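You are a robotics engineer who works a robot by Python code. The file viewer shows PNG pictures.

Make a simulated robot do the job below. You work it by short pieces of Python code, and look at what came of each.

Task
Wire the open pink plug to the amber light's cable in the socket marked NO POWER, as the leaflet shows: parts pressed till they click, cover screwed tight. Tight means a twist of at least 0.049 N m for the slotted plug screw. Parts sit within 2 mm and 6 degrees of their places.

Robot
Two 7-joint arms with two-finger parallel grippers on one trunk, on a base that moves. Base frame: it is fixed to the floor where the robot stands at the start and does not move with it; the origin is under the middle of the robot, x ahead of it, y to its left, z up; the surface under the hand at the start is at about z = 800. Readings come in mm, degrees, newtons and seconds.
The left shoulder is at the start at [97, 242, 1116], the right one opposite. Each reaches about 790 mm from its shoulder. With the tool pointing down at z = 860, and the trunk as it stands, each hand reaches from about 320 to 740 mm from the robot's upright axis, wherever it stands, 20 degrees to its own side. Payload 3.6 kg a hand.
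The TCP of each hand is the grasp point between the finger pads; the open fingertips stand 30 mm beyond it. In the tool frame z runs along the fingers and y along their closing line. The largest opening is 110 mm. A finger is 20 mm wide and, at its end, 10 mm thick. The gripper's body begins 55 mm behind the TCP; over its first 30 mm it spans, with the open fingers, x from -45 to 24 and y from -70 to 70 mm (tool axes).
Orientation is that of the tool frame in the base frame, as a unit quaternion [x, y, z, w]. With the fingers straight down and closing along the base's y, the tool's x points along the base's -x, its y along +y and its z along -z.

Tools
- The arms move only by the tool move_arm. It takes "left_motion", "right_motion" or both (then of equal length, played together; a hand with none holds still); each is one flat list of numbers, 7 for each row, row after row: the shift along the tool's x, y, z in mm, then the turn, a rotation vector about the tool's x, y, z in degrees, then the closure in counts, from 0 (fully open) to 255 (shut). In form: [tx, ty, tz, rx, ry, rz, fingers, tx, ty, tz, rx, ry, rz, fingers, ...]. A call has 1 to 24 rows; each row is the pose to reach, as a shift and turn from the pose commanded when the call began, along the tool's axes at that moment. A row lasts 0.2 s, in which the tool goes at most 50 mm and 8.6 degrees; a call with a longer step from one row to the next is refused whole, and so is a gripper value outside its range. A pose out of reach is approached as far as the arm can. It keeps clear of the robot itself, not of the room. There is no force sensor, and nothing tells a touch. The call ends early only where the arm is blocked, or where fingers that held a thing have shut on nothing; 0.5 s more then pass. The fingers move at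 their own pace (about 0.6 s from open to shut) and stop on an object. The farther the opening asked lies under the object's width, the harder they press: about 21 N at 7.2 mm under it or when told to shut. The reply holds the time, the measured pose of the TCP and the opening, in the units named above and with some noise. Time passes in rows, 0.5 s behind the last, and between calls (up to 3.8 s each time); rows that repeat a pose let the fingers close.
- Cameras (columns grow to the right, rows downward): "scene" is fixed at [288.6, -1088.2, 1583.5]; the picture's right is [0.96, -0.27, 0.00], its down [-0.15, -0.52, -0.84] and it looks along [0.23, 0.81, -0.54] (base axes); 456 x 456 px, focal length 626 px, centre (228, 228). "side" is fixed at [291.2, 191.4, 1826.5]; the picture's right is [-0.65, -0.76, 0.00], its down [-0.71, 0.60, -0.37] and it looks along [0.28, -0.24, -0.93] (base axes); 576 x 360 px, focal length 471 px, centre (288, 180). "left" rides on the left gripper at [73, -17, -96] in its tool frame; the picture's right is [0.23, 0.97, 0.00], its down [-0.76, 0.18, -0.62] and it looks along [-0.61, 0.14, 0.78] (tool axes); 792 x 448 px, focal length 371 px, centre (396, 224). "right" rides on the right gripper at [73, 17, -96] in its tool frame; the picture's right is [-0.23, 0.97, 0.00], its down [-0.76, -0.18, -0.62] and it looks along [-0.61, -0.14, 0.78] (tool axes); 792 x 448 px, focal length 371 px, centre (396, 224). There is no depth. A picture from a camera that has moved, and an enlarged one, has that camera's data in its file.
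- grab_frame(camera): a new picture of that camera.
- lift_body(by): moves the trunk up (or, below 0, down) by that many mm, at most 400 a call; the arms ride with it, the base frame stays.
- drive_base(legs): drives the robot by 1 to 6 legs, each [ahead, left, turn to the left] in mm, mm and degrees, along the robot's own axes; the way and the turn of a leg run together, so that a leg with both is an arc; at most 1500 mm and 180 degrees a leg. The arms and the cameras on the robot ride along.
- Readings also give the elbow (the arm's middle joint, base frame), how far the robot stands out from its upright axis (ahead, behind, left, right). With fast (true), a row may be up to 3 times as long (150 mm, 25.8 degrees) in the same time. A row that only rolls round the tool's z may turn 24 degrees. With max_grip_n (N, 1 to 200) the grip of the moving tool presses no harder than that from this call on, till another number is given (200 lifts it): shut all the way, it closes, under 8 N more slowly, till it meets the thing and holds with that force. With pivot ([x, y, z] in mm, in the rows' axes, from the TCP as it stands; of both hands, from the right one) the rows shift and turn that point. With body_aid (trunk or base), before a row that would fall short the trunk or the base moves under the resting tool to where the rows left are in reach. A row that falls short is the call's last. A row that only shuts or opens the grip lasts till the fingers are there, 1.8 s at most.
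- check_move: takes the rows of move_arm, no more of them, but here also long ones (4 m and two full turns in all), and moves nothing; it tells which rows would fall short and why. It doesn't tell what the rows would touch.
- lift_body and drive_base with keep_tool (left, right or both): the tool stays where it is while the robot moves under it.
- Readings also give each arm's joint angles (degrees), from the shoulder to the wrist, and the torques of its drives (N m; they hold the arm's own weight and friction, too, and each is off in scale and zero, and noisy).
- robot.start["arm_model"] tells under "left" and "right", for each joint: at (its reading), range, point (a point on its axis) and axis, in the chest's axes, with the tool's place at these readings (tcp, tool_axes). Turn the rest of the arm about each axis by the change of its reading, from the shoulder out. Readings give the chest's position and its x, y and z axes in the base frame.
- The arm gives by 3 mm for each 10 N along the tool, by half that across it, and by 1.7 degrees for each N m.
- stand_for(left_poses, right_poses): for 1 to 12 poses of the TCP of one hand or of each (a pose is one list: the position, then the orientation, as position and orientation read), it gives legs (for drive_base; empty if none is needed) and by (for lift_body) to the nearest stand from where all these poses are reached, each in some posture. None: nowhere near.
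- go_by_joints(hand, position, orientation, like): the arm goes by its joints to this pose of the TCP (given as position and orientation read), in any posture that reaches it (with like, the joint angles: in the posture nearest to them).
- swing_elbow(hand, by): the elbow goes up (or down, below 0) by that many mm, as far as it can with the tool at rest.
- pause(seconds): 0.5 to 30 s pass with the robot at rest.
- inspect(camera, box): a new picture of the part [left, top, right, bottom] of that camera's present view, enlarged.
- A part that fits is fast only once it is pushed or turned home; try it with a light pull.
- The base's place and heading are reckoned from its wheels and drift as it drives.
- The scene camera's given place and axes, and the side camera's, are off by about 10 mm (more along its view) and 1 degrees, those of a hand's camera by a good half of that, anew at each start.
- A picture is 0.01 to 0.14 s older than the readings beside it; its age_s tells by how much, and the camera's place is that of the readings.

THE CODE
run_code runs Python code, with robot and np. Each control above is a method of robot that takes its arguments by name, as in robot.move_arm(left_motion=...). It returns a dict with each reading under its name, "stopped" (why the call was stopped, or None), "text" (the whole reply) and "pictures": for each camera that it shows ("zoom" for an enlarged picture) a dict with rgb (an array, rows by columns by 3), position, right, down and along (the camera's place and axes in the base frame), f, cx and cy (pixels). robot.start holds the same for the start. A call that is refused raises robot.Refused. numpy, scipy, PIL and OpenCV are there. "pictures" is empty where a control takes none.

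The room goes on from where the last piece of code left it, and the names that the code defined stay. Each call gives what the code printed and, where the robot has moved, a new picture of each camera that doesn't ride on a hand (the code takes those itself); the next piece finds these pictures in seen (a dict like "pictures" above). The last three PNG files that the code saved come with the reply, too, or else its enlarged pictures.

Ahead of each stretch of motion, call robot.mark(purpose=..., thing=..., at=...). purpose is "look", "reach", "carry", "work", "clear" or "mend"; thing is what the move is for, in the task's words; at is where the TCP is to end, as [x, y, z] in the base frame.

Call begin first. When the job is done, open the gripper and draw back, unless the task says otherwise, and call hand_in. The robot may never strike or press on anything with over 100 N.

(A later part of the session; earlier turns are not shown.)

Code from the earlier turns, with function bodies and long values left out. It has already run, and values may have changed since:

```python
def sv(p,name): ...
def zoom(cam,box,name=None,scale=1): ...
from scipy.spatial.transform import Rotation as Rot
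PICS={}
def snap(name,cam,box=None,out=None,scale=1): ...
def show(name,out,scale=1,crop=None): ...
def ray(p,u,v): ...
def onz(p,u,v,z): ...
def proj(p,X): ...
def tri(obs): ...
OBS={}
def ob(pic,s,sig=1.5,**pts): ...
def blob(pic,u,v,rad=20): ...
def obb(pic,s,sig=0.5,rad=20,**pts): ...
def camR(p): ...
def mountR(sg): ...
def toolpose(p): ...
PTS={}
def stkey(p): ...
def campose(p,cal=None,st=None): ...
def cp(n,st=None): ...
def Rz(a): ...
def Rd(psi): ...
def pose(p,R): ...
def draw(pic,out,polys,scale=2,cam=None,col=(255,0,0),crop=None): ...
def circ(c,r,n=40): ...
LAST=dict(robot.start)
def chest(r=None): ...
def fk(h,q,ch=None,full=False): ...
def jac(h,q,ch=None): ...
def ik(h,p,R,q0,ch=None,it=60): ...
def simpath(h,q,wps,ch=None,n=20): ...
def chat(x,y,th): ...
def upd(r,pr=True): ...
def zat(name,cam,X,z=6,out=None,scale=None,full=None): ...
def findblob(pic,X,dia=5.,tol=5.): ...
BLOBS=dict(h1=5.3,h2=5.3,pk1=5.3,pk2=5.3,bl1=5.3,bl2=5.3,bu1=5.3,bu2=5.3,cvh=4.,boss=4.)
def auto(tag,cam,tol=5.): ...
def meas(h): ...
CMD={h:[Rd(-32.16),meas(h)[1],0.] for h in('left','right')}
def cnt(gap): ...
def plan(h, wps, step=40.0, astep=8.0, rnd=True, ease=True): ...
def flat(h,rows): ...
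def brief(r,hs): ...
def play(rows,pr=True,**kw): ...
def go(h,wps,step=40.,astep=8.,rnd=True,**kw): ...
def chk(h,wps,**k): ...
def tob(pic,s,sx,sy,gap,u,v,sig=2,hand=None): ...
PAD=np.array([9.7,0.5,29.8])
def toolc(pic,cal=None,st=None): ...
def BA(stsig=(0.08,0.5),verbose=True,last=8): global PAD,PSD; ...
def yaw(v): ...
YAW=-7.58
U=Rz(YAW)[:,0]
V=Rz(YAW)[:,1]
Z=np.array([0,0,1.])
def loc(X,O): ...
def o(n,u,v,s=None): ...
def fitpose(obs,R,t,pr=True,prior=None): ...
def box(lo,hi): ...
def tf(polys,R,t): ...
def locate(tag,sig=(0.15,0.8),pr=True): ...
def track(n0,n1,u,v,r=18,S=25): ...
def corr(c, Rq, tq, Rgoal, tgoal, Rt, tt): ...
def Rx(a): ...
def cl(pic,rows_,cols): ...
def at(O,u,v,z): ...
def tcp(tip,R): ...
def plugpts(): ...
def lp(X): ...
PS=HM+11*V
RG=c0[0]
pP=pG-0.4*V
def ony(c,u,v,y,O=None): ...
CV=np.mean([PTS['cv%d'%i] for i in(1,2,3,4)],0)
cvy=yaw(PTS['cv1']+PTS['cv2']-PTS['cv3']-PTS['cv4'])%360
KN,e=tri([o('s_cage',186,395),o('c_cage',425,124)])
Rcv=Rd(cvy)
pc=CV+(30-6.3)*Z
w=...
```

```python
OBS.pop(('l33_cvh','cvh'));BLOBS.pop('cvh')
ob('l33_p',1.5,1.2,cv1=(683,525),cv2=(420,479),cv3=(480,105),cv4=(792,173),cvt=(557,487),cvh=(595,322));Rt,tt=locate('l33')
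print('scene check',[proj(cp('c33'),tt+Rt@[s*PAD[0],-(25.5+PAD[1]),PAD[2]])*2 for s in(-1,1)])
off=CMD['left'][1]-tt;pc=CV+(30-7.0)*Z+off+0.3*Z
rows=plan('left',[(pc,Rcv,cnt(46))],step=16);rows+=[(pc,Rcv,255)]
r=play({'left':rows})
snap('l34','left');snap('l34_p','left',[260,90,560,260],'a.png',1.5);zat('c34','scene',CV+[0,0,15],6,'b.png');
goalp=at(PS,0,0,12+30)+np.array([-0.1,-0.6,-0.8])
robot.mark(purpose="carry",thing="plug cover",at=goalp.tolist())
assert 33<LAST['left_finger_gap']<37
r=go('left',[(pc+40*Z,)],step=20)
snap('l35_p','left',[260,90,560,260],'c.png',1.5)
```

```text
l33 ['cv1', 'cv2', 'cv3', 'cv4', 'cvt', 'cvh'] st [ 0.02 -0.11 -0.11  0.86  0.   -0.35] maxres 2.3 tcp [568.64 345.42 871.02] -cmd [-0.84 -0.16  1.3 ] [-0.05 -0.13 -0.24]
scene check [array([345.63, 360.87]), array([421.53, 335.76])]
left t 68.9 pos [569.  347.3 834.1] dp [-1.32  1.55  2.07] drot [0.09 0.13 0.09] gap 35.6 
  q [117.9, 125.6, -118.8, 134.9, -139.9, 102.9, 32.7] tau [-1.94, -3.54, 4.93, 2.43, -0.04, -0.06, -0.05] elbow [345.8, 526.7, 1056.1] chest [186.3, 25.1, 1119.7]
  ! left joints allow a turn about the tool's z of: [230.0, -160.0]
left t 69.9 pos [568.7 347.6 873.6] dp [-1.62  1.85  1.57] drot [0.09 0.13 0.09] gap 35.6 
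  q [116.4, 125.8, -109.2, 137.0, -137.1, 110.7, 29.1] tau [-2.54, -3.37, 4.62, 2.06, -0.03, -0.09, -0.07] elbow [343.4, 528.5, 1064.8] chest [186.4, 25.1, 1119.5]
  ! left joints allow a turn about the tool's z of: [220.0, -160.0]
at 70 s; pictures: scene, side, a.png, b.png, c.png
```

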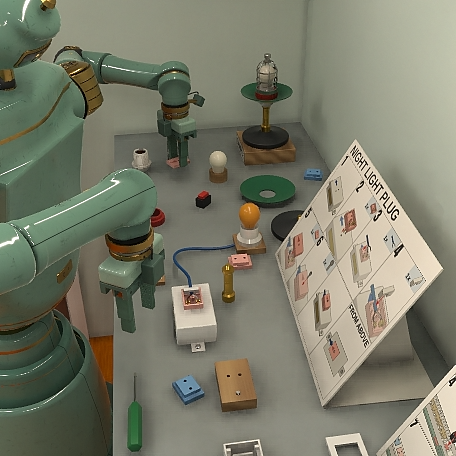

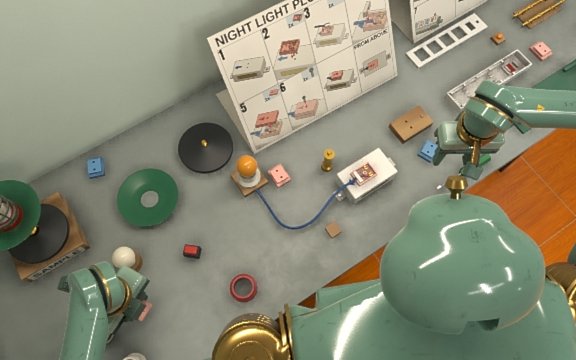

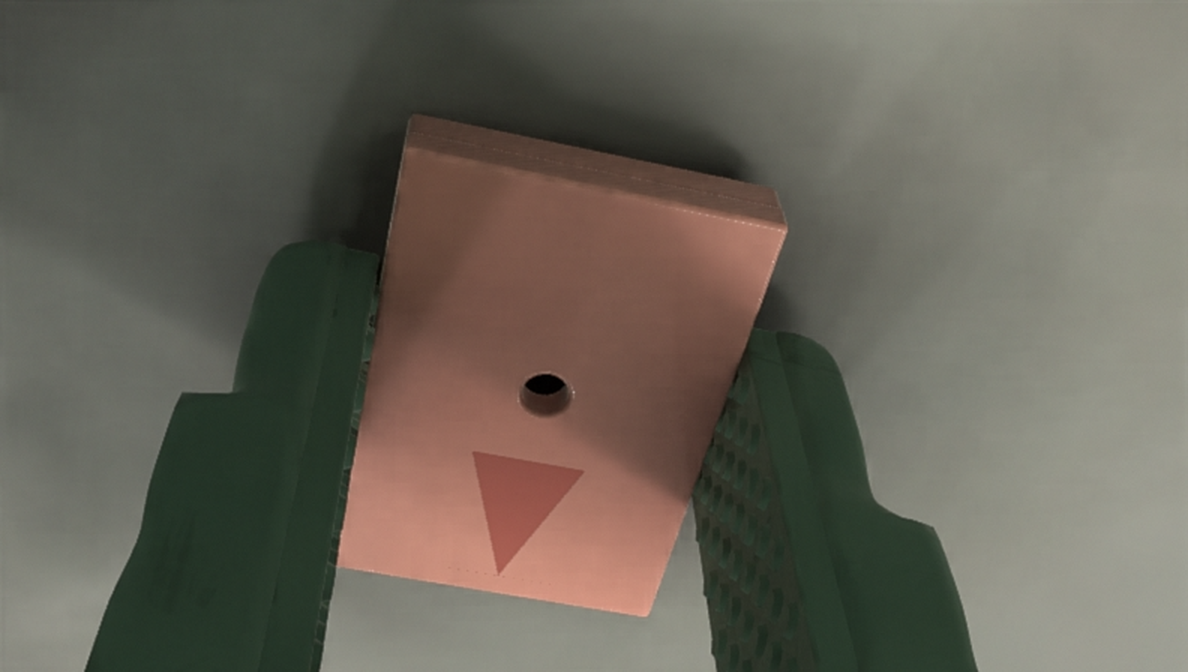

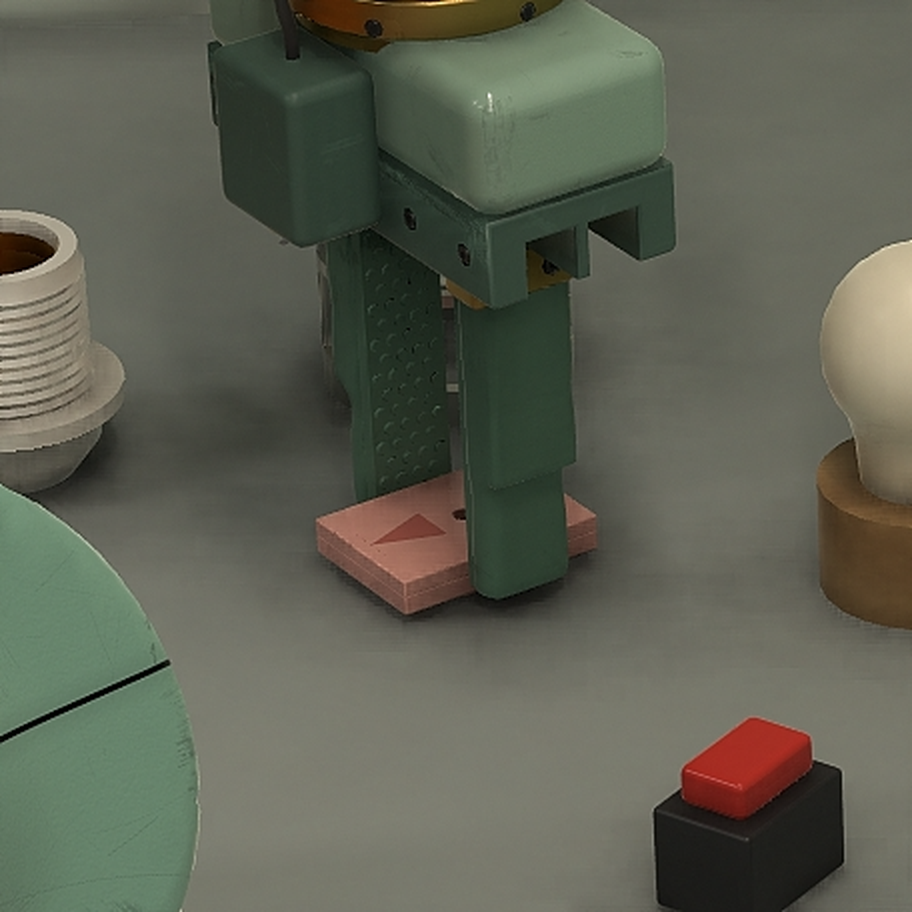

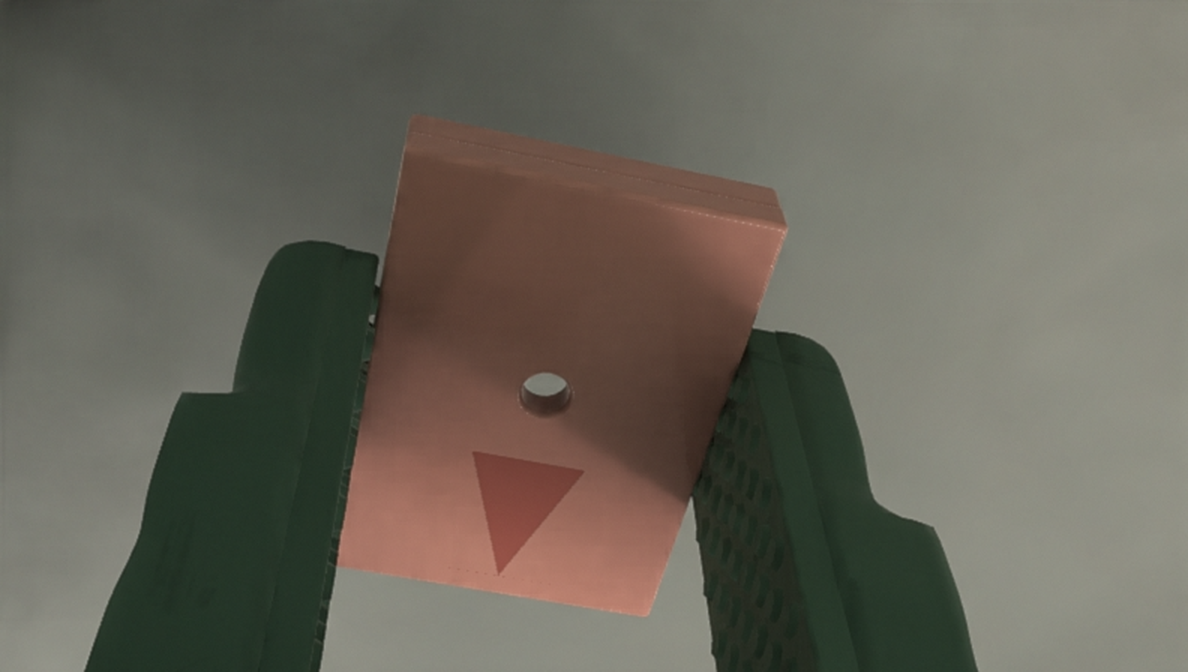

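```python
Rv=Rd(YAW+90)
r=go('left',[(pc+85*Z+[5,-8,0],Rcv),([612,270,958],Rd(188)),([625,110,962],Rd(148)),([545,-80,962],Rd(100)),(goalp+50*Z,Rv),(goalp+9*Z,Rv)],step=36)
auto('l36','left');snap('l36_p','left',[260,50,610,248],'a.png',1.5);zat('c36','scene',PS+10*Z,6,'b.png');auto('r36','right');zat('r36_p','right',PS+12*Z+10*V,4,'c.png');
```

```text
left t 74.5 pos [ 476.  -197.   893.3] dp [-0.63  2.    2.27] drot [-0.09 -0.08 -0.12] gap 35.6 
  q [105.3, 6.9, -98.9, 97.0, -117.9, 97.3, -5.4] tau [20.24, 0.65, 6.69, 1.46, -0.13, -0.12, -0.03] elbow [600.9, 61.4, 1129.7] chest [186.8, 25.2, 1118.6]
  ! left joints allow a turn about the tool's z of: [170.0, -200.0]
l36 {}
r36 {'bu1': 0.5, 'bu2': 0.4, 'bh1': 0.4, 'bh2': 0.5}
at 74 s; pictures: scene, side, a.png, b.png, c.png
```

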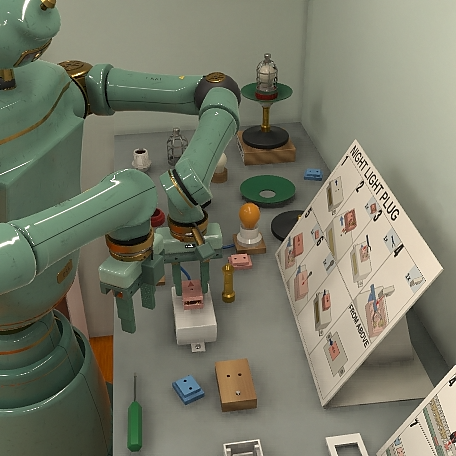

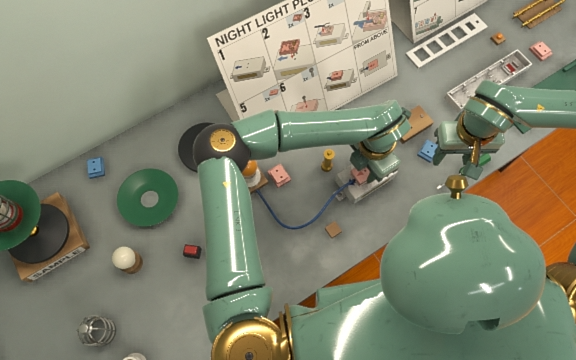

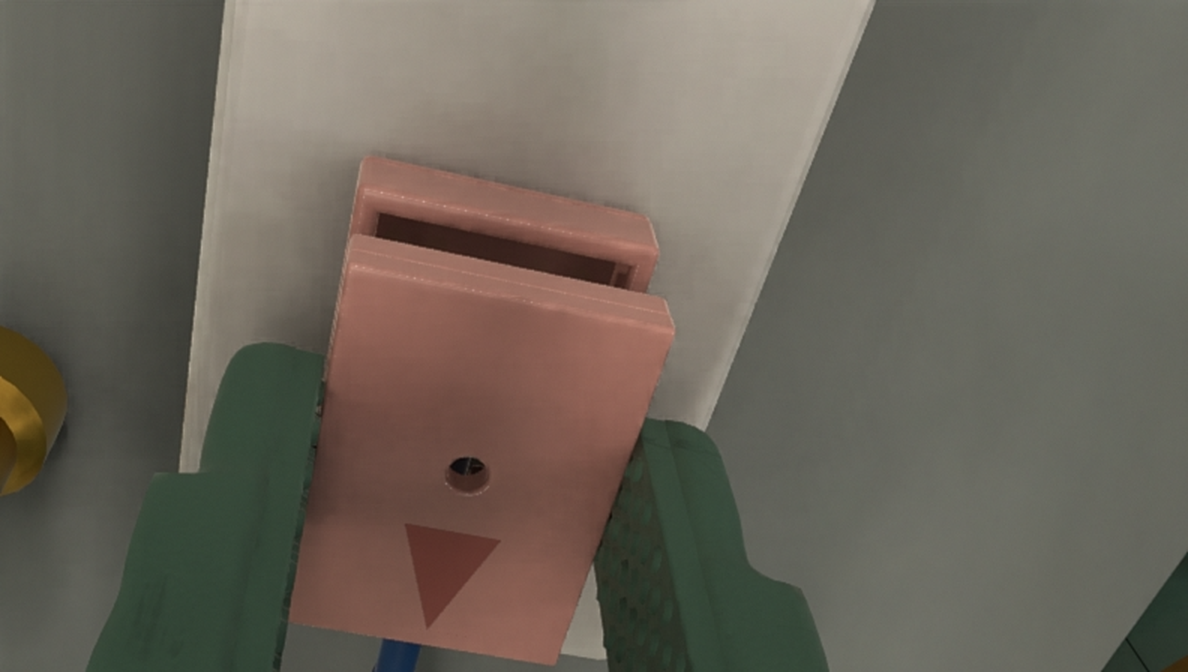

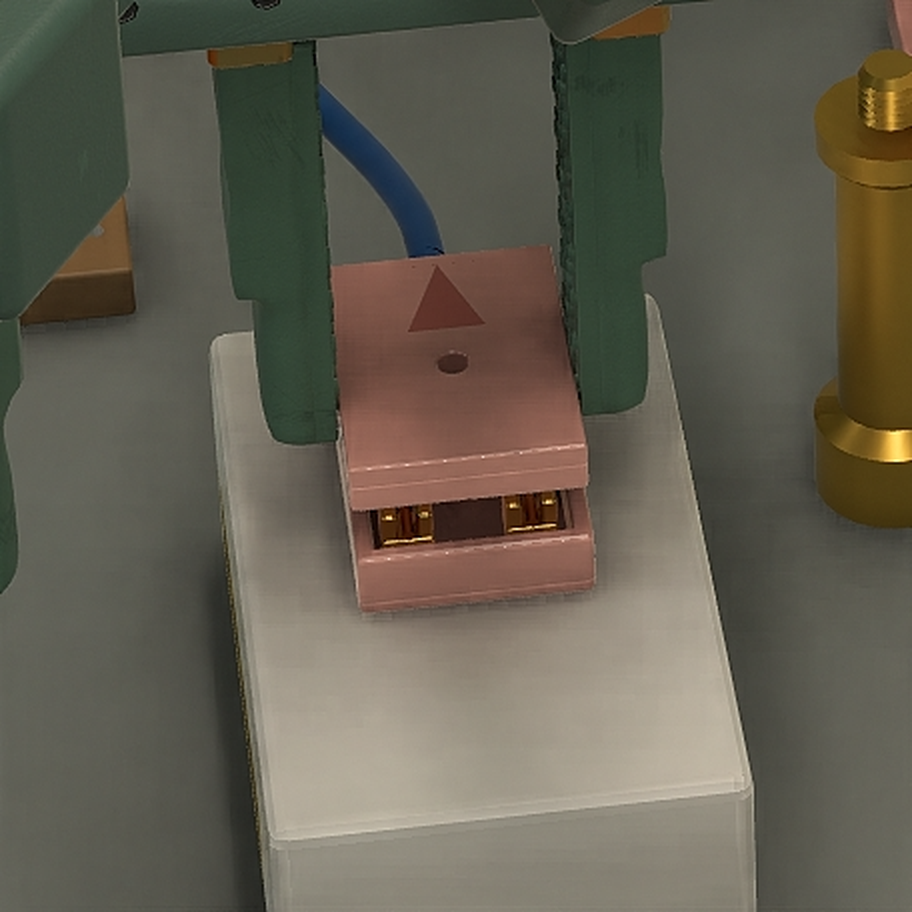

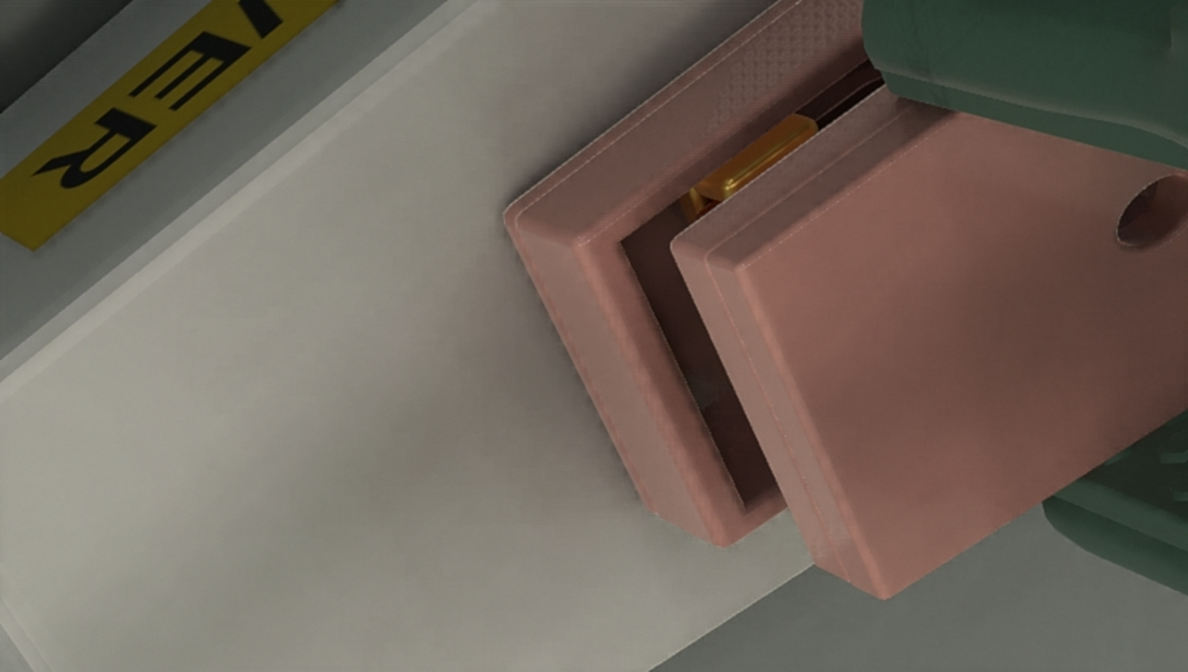

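```python
for k,q in dict(o1=(-17.75,-24.75,10.7),o4=(17.75,-24.75,10.7),o1f=(-17.75,-24.75,.3),o4f=(17.75,-24.75,.3)).items(): PTS[k]=at(PS,*q)
ob('l36_p',1.5,2,i1=(637,266),i4=(378,211),o1=(659,252),o4f=(364,155),o1f=(650,216));Rt,tt=locate('l36')
ob('r36_p',1.5,2,i1=(620,241),i4=(744,509),o4=(721,549),o1f=(502,214),lb2=(34,252));locate('r36')
a,b=17.85,24.85
ov=[('l36_p',(a,-b,7.85),347,264),('l36_p',(-a,-b,7.85),676,331),('l36_p',(-a,b,7.85),556,666),('l36_p',(0,-2,8),467,475),('l36_p',(0,20,8),427,630),('l36_p',(a,-b,.15),351,234),('l36_p',(-a,-b,.15),666,297),
('c36',(0,-2,8),452.5,362.5),('c36',(0,20,8),437,264),('c36',(a,b,7.85),551,245),('c36',(-a,-b,7.85),349,471),('c36',(a,-b,7.85),587,447),('c36',(-a,-b,.15),352,512),('c36',(a,-b,.15),589,486),
('r36_p',(-a,-b,7.85),742,270),('r36_p',(-a,-b,.15),669,244),('r36_p',(a,-b,7.85),884,601),('r36_p',(a,-b,.15),815,565),('r36_p',(0,-2,8),1155,211)]
ty=(Rz(cvy-90).T@(PTS['cvt']-CV))[1];ov=[(n,(0,ty,8) if X==(0,20,8) else X,u,v) for n,X,u,v in ov]
Rk,tk=fitpose(ov,Rz(YAW),at(PS,0,0,21))
print(loc(tk,PS),np.degrees(Rot.from_matrix(Rz(YAW).T@Rk).as_rotvec()),'tip in part',Rk.T@(tt+Rt@[0,0,30]-tk),'tip',loc(tt+Rt@[0,0,30],PS))
print('boss now',loc(tri([o('c33p',461,453),o('s24_p',670,272.5)])[0],PS))
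```

```text
l36 ['i1', 'i4', 'o1', 'o4f', 'o1f'] st [-0.07  0.01  0.01 -0.12 -0.7  -0.21] maxres 1.1 tcp [ 476.68 -196.63  890.4 ] -cmd [ 0.05  2.37 -0.63] [-0.14  0.   -0.02]
r36 ['bu1', 'bu2', 'bh1', 'bh2', 'i1', 'i4', 'o4', 'o1f', 'lb2'] st [ 0.01 -0.03  0.05  0.11 -0.06 -0.91] maxres 1.3 tcp [ 365.18 -320.    959.8 ] -cmd [ 0.18 -0.   -0.2 ] [-0.12  0.15  0.14]
res mm [ 0.02 -0.01  0.12  0.08 -0.04  0.54  0.06  0.32  0.02 -0.1   0.11  0.03  0.18  0.35  0.16  0.15  0.19  0.75 -0.13 -0.06  0.21  0.16  0.03  0.01  0.15 -0.07
 -0.01  0.08 -0.49 -0.01 -0.02  0.03 -0.03 -0.02  0.23  0.15  0.3   0.14]
[-0.22  2.26 19.01] [ 0.17 -0.03  0.03] tip in part [-0.05 -0.58  0.56] tip [-0.27  1.68 19.57]
boss now [ 0.03 -1.84 11.05]
at 74 s; pictures: none, as the robot has not moved
```

```python
pG=CMD['left'][1]-2.05*V+0.3*U-8*Z;RG=CMD['left'][0]
robot.mark(purpose="work",thing="plug cover",at=pG.tolist())
r=play({'left':[(pG+h*Z,RG,255) for h in(7,5,3,1,-1,-3,-5.5)]})
snap('l37','left');snap('l37_p','left',[260,50,610,248],'a.png',1.5);zat('c37','scene',PS+10*Z,6,'b.png');zat('r37_p','right',PS+12*Z+10*V,4,'c.png');
```

```text
left t 76.1 pos [ 475.4 -200.   887.3] dp [-1.26  1.07  9.77] drot [-0.02 -0.32  0.04] gap 35.8 
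  q [104.6, 6.1, -99.4, 95.6, -118.3, 96.8, -5.5] tau [10.64, -1.4, 1.07, 1.51, -0.08, -0.47, -0.05] elbow [598.0, 57.5, 1127.6] chest [185.4, 27.8, 1120.2]
  ! left joints allow a turn about the tool's z of: [170.0, -200.0]
at 76 s; pictures: scene, side, a.png, b.png, c.png
```

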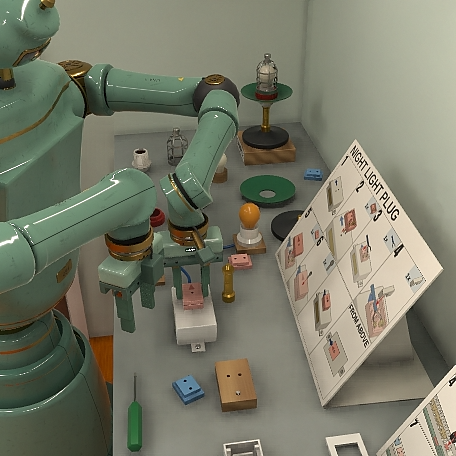

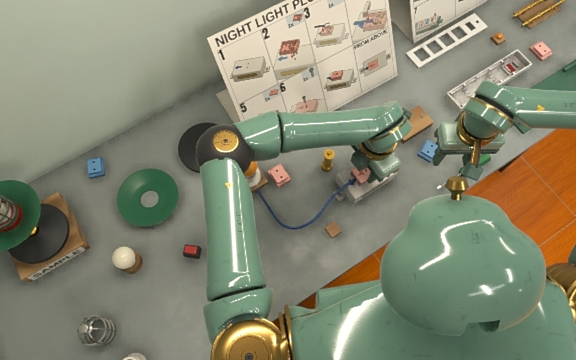

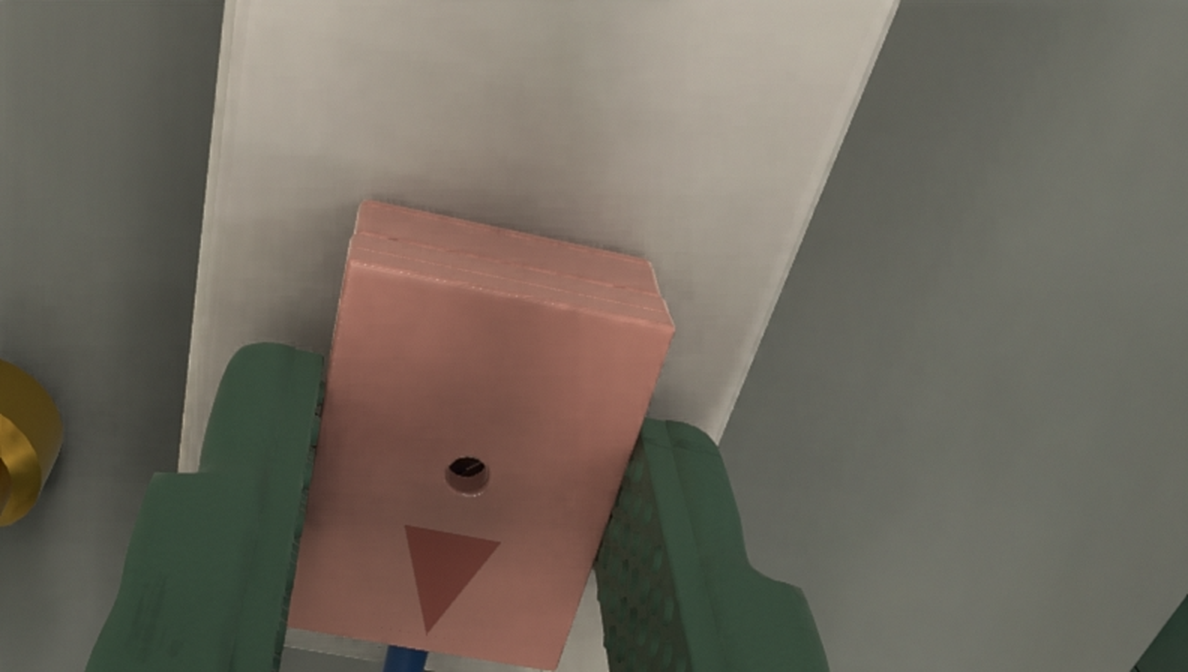

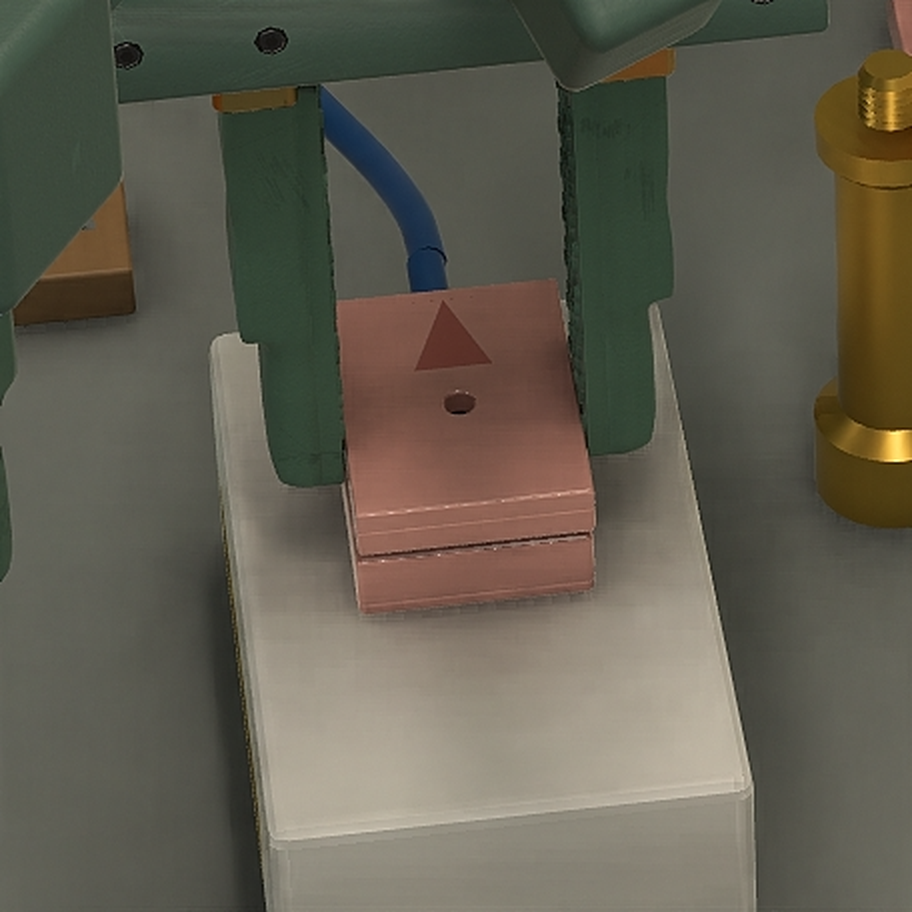

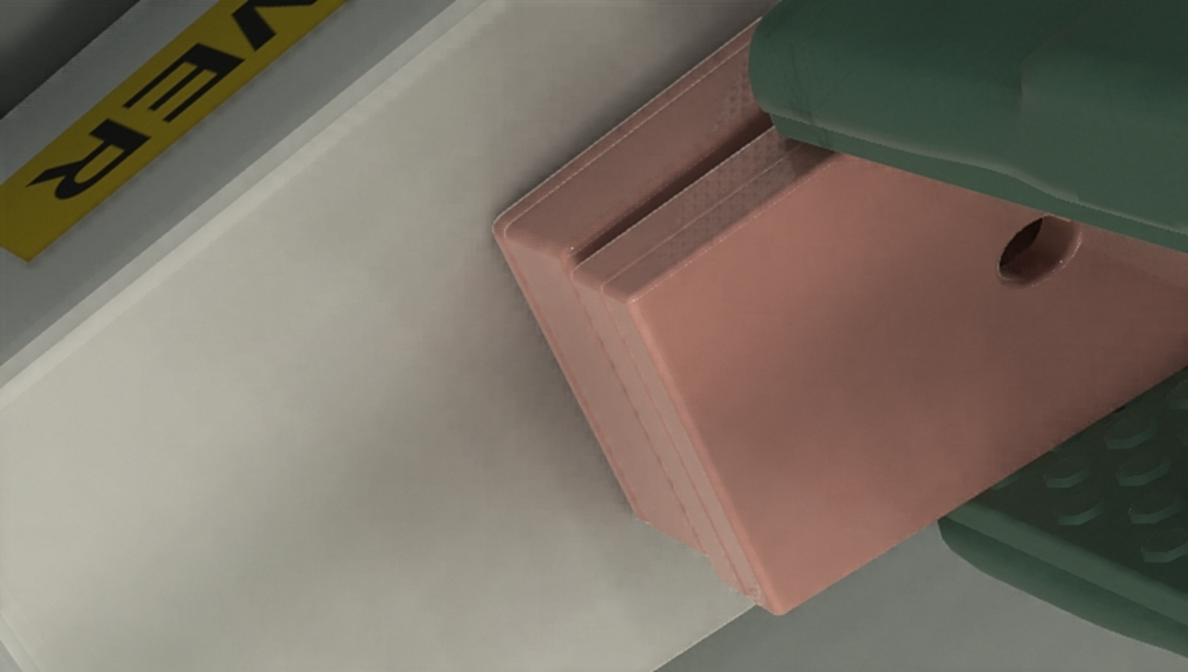

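```python
ob('l37_p',1.5,2,o4f=(361,200),o1f=(651,262));locate('l37')
PICS['r37']=PICS['r37_p'];auto('r37','right');ob('r37_p',1.5,2,o1f=(492,224),o4f=(634,519),lb2=(25,263));locate('r37')
ov=[('l37_p',(a,-b,7.85),347,262),('l37_p',(-a,-b,7.85),676,329),('l37_p',(-a,b,7.85),556,670),('l37_p',(0,-2,8),467.5,476),('l37_p',(0,ty,8),427,635),
('c37',(0,-2,8),459.5,402.5),('c37',(0,ty,8),443,300),('c37',(a,b,7.85),556,279),('c37',(-a,-b,7.85),357,516),('c37',(a,-b,7.85),594,491),('c37',(-a,-b,.15),359,556),('c37',(a,-b,.15),596,530),
('r37_p',(-a,-b,7.85),631,302),('r37_p',(-a,-b,.15),569,273),('r37_p',(a,-b,7.85),777,617),('r37_p',(0,-2,8),1039,250)]
Rk,tk=fitpose(ov,Rz(YAW),at(PS,0,0,12))
print(loc(tk,PS),np.degrees(Rot.from_matrix(Rz(YAW).T@Rk).as_rotvec()),[loc(tk+Rk@q,PS) for q in[(-18,-25,0),(18,-25,0),(18,25,0),(-18,25,0)]])
Rk,tk=fitpose(ov[5:],Rz(YAW),at(PS,0,0,12))
print(loc(tk,PS),np.degrees(Rot.from_matrix(Rz(YAW).T@Rk).as_rotvec()))
zat('s37','side',PS+12*Z+10*V,6);show('s37','a.png',6,(220,110,400,260))
```

```text
l37 ['o4f', 'o1f'] st [-0.01 -0.   -0.01  0.05 -0.11 -0.14] maxres 0.3 tcp [ 476.44 -200.56  885.79] -cmd [-0.22  0.51  8.26] [-0.02 -0.33  0.1 ]
r37 {'bu1': 1.5, 'bu2': 1.5, 'bh1': 1.5, 'bh2': 1.5}
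r37 ['bu1', 'bu2', 'bh1', 'bh2', 'o1f', 'o4f', 'lb2'] st [ 0.12 -0.03  0.02 -0.36  1.16  0.32] maxres 1.3 tcp [ 364.39 -319.5   960.22] -cmd [-0.61  0.5   0.22] [-0.02  0.06  0.16]
res mm [ 0.09  0.03 -0.08  0.14 -0.07  0.66 -0.03  0.29 -0.03 -0.22  0.04  0.08  0.12  0.56 -0.04 -0.11  0.04  0.09 -0.01 -0.01  0.11 -0.19 -0.08 -0.15 -0.4   0.
 -0.    0.09  0.08 -0.02 -0.15  0.02]
[ 0.16 -1.03 14.17] [ 2.2  -0.12  0.14] [array([-17.78, -26.05,  13.17]), array([ 18.22, -25.96,  13.25]), array([18.1 , 24.  , 15.17]), array([-17.9 ,  23.91,  15.09])]
res mm [ 0.04 -0.02  0.12  0.34 -0.04 -0.24  0.04 -0.   -0.    0.1   0.06 -0.31 -0.13 -0.07 -0.29  0.01  0.13  0.01  0.02 -0.12 -0.02  0.02]
[ 0.11 -0.94 14.28] [2.56 0.32 0.15]
at 76 s; pictures: a.png
```

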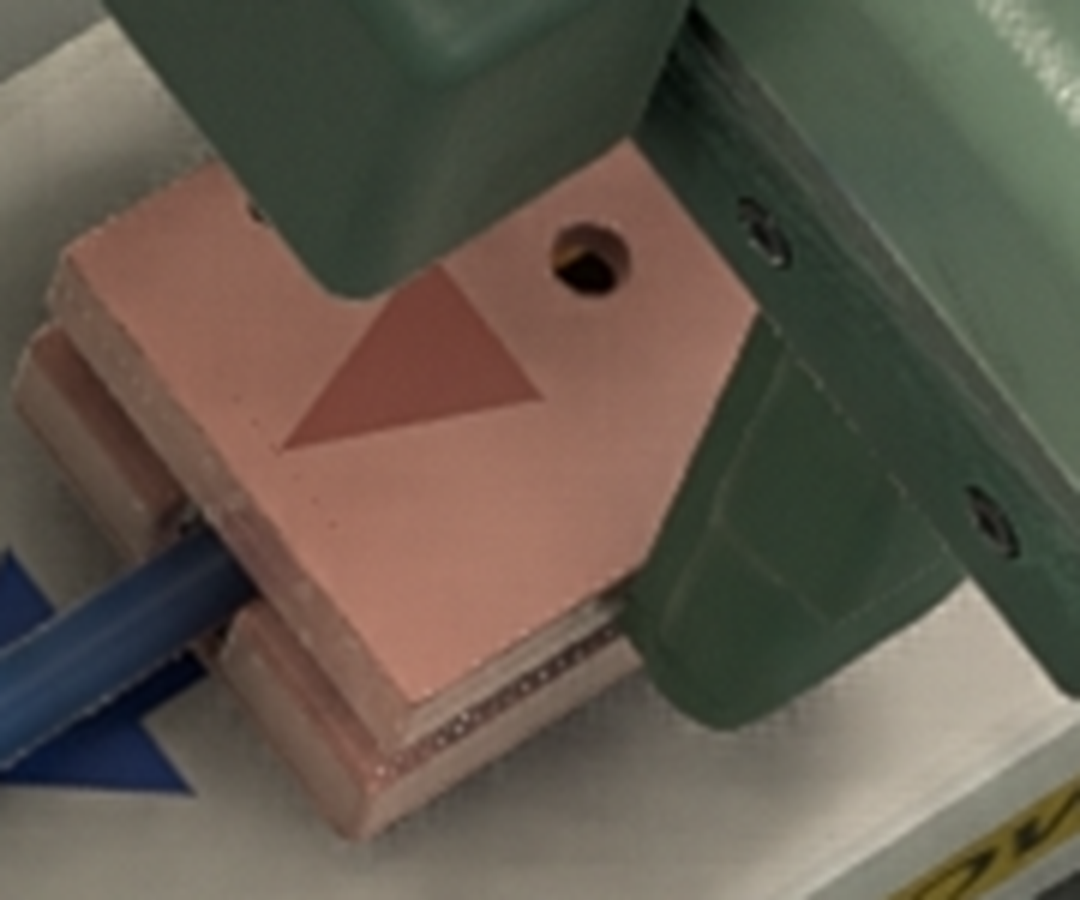

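```python
robot.mark(purpose="mend",thing="plug cover",at=(pG+0.9*V).tolist())
r=play({'left':[(pG+0*Z,RG,255),(pG+4.4*Z+0.3*V,RG,255),(pG+4.6*Z+0.9*V,RG,255)]})
snap('l38','left');snap('l38_p','left',[260,50,610,248],'a.png',1.5);zat('c38','scene',PS+10*Z,6,'b.png');zat('s38','side',PS+12*Z+10*V,6,'c.png');
```

```text
left t 77.1 pos [ 477.8 -198.3  889.2] dp [1.02 1.88 1.57] drot [-0.09 -0.08  0.04] gap 35.6 
  q [105.0, 6.5, -99.2, 96.4, -118.0, 97.0, -5.4] tau [21.57, 0.63, 6.56, 1.07, -0.06, -0.12, -0.06] elbow [599.8, 57.7, 1125.3] chest [186.2, 25.6, 1119.5]
  ! left joints allow a turn about the tool's z of: [170.0, -200.0]
at 77 s; pictures: scene, side, a.png, b.png, c.png
```

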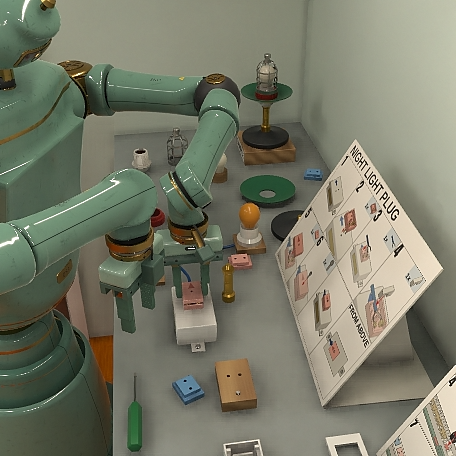

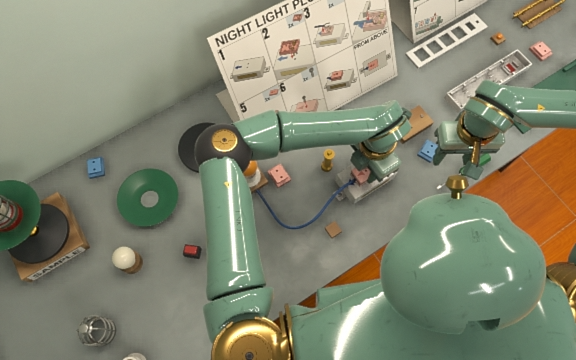

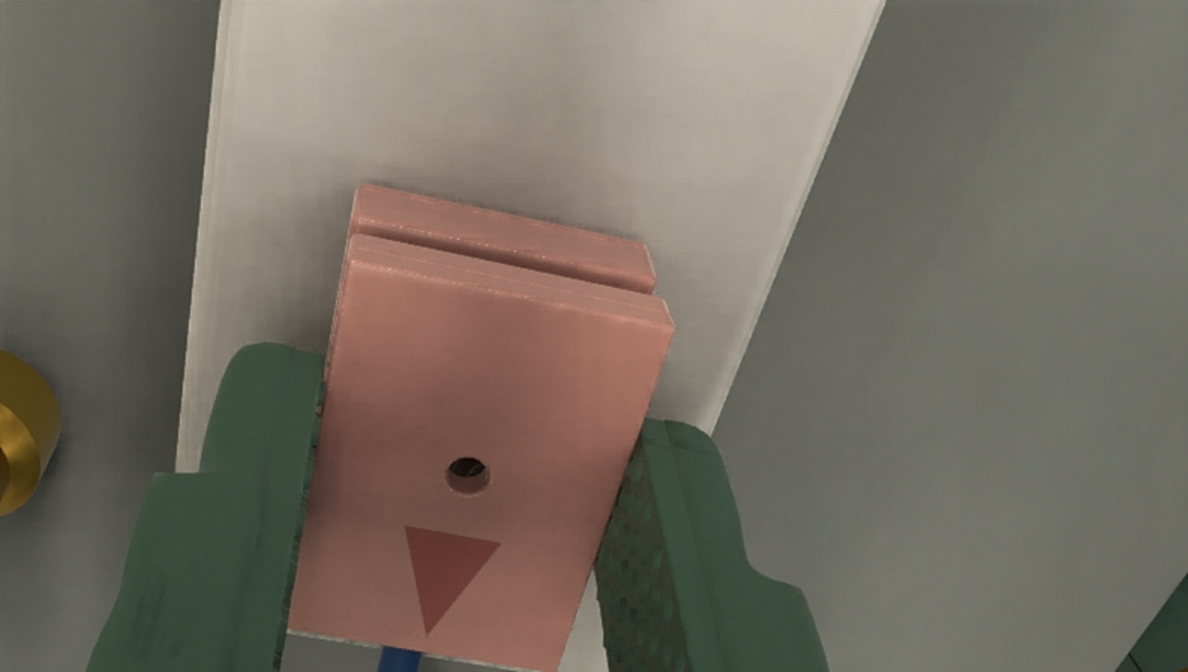

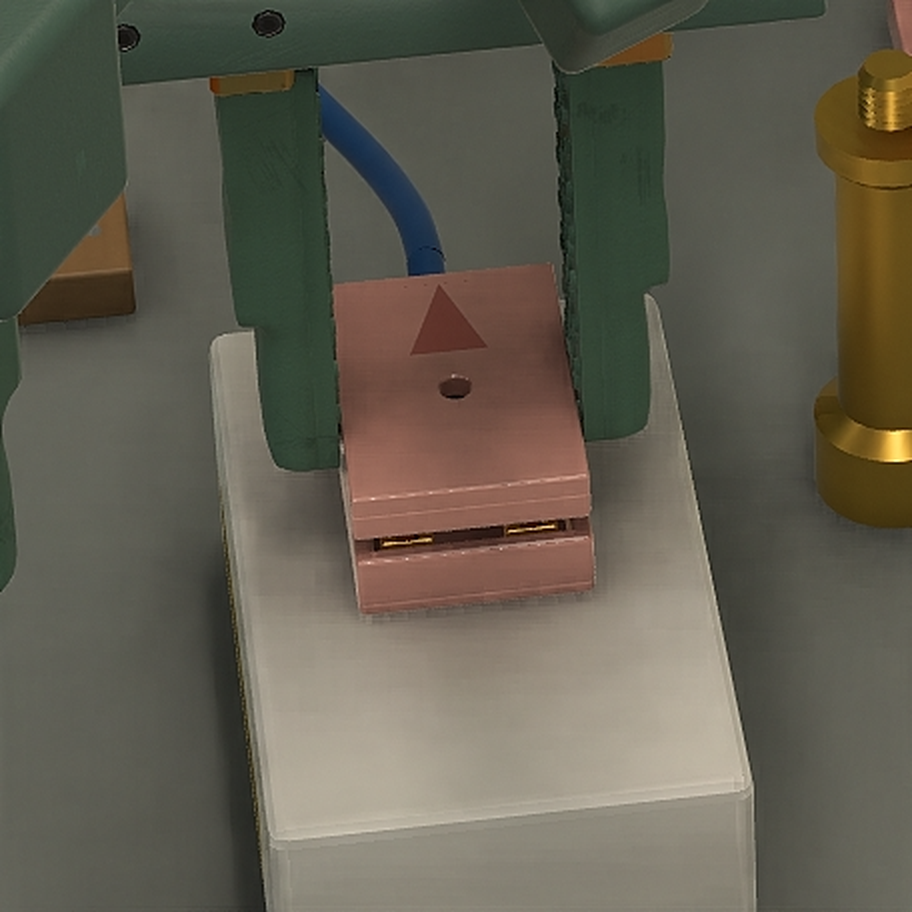

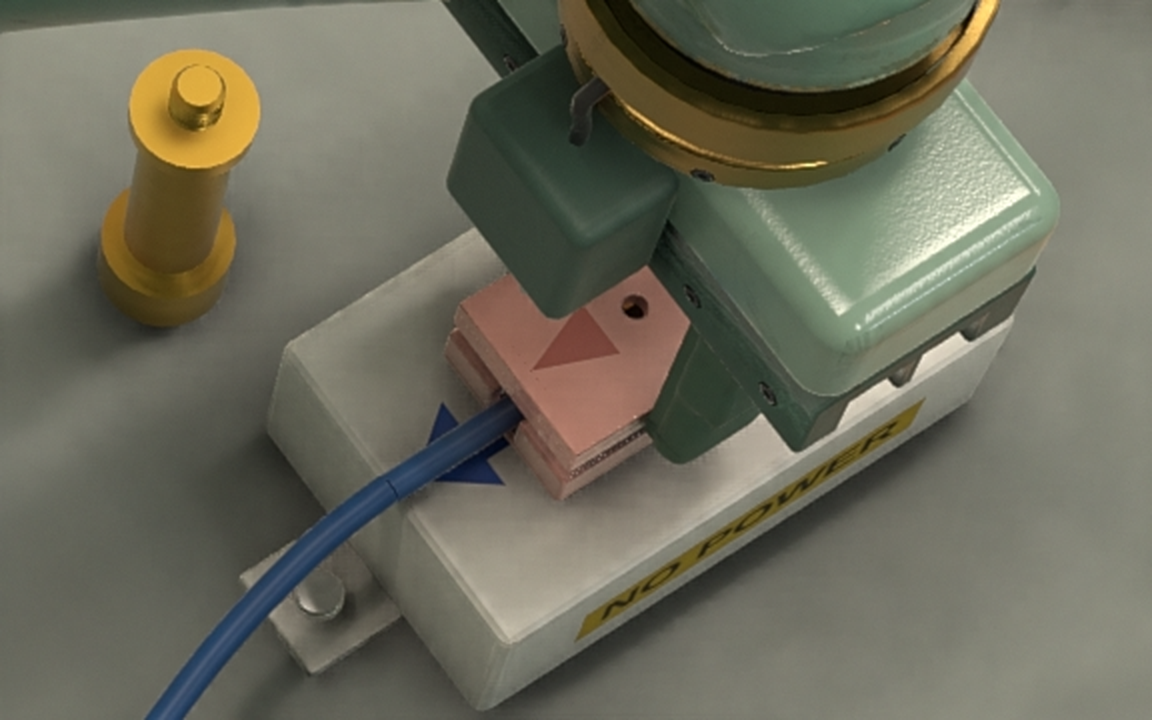

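```python
ob('l38_p',1.5,2,o4f=(359,183),o1f=(645,243),o1=(656,280),o4=(352,219));locate('l38')
ovL=[('l38_p',(a,-b,7.85),347,262),('l38_p',(-a,-b,7.85),676,329),('l38_p',(0,-2,8),467.5,476),('l38_p',(0,ty,8),427,635)]
ovF=[('c38',(0,-2,8),455,386.5),('c38',(0,ty,8),439.5,284),('c38',(a,b,7.85),553,263),('c38',(-a,-b,7.85),353,500),('c38',(a,-b,7.85),590,475),('s38',(0,-2,8),635,307.5),('s38',(0,ty,8),532,370),('s38',(a,b,7.85),459,305),('s38',(-a,b,7.85),573,456)]
for O_ in(ovF,ovF+ovL):
    Rk,tk=fitpose(O_,Rz(YAW),at(PS,0,0,12));print(loc(tk,PS),np.degrees(Rot.from_matrix(Rz(YAW).T@Rk).as_rotvec()))
o37=ov[5:10]+[('s37',(0,-2,8),637.3,306.7),('s37',(0,ty,8),534,370),('s37',(a,b,7.85),461.7,305),('s37',(-a,b,7.85),576.7,455)]
R_,t_=fitpose(o37,Rz(YAW),at(PS,0,0,12));print('37',loc(t_,PS),np.degrees(Rot.from_matrix(Rz(YAW).T@R_).as_rotvec()))
show('s33','a.png',5,(200,70,430,260))
```

```text
l38 ['o4f', 'o1f', 'o1', 'o4'] st [-0.02 -0.05 -0.06  0.73 -0.25 -0.03] maxres 0.8 tcp [ 476.08 -199.23  887.81] -cmd [-0.7   0.95  0.18] [-0.11 -0.08 -0.01]
res mm [ 0.05 -0.05  0.07  0.34 -0.15 -0.19 -0.11 -0.1  -0.15  0.09 -0.26 -0.06 -0.14  0.02 -0.13 -0.19  0.34 -0.01]
[-0.31  0.68 16.21] [ 2.59  0.31 -0.05]
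res mm [ 0.    0.1   0.03  0.5  -0.19 -0.08 -0.17  0.09 -0.21  0.18 -0.09 -0.07  0.02  0.    0.05 -0.24  0.48  0.01 -0.04  0.13 -0.31  0.27 -0.23  0.45 -0.27  0.03]
[-0.35  0.5  16.16] [ 2.54  0.08 -0.08]
res mm [-0.03 -0.06  0.06  0.33 -0.1  -0.19 -0.05 -0.12 -0.1   0.1  -0.25 -0.01  0.01 -0.04 -0.13 -0.16  0.23  0.03]
37 [ 0.03 -0.59 14.04] [2.5  0.54 0.12]
at 77 s; pictures: a.png
```

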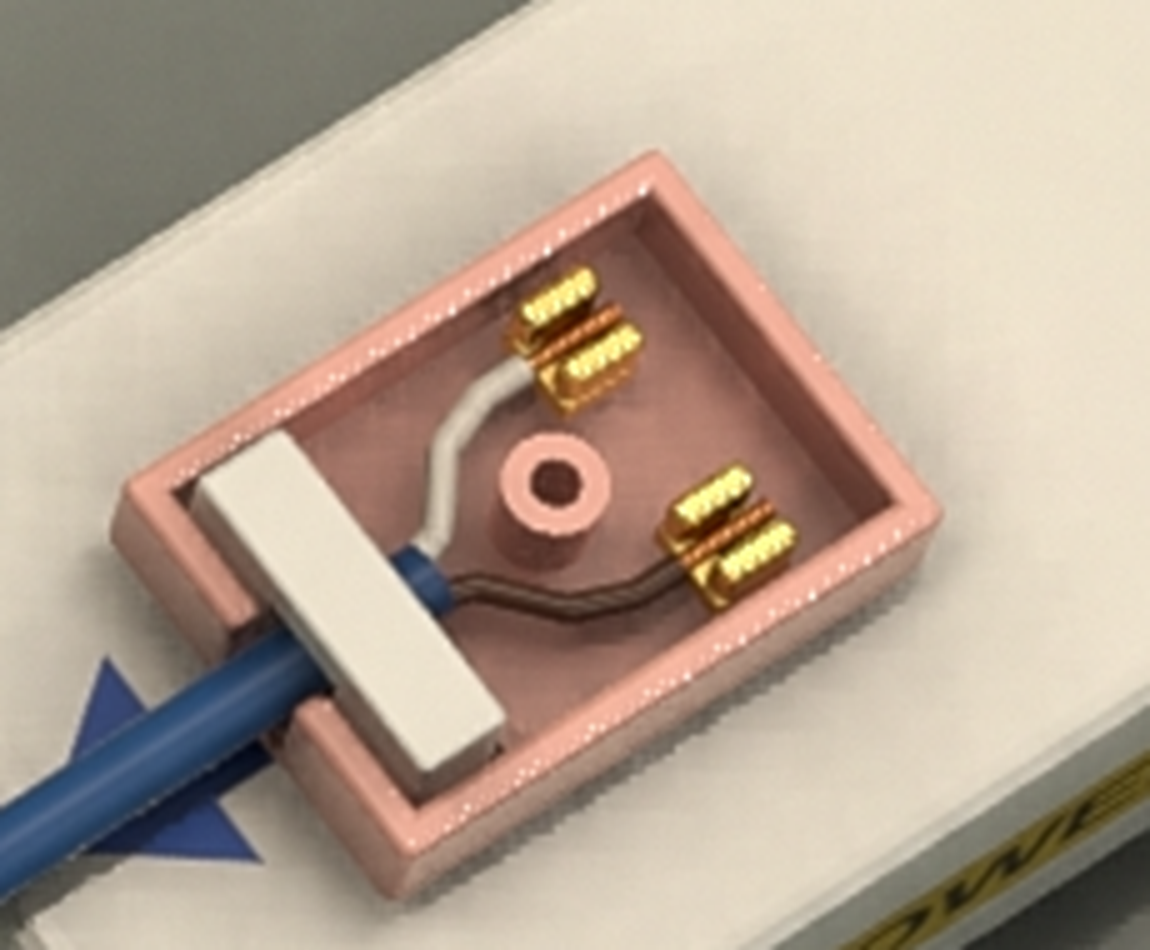

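```python
Rt,tt=toolc('l38');c0=(CMD['left'][0].copy(),CMD['left'][1].copy())
pG,RG=corr(c0,Rz(YAW)@Rx(2.4),tk,Rz(YAW),at(PS,-0.3,0.55,11.2),Rt,tt)
robot.mark(purpose="work",thing="plug cover",at=pG.tolist())
r=play({'left':[(pG+h*Z,RG,255) for h in(4.8,3.5,2,0.7,-0.3)]})
snap('l39','left');snap('l39_p','left',[260,50,610,248],'a.png',1.5);zat('c39','scene',PS+10*Z,6,'b.png');zat('s39','side',PS+12*Z+10*V,6,'c.png');
```

```text
left t 78.3 pos [ 474.9 -198.5  885.4] dp [-2.1   0.36  3.  ] drot [ 0.3   0.14 -0.13] gap 35.6 
  q [103.8, 7.8, -98.8, 97.8, -119.1, 94.9, -4.1] tau [19.15, -0.15, 5.57, 0.62, -0.38, -0.32, -0.09] elbow [603.6, 62.7, 1120.6] chest [186.1, 25.9, 1119.7]
  ! left joints allow a turn about the tool's z of: [170.0, -200.0]
at 78 s; pictures: scene, side, a.png, b.png, c.png
```

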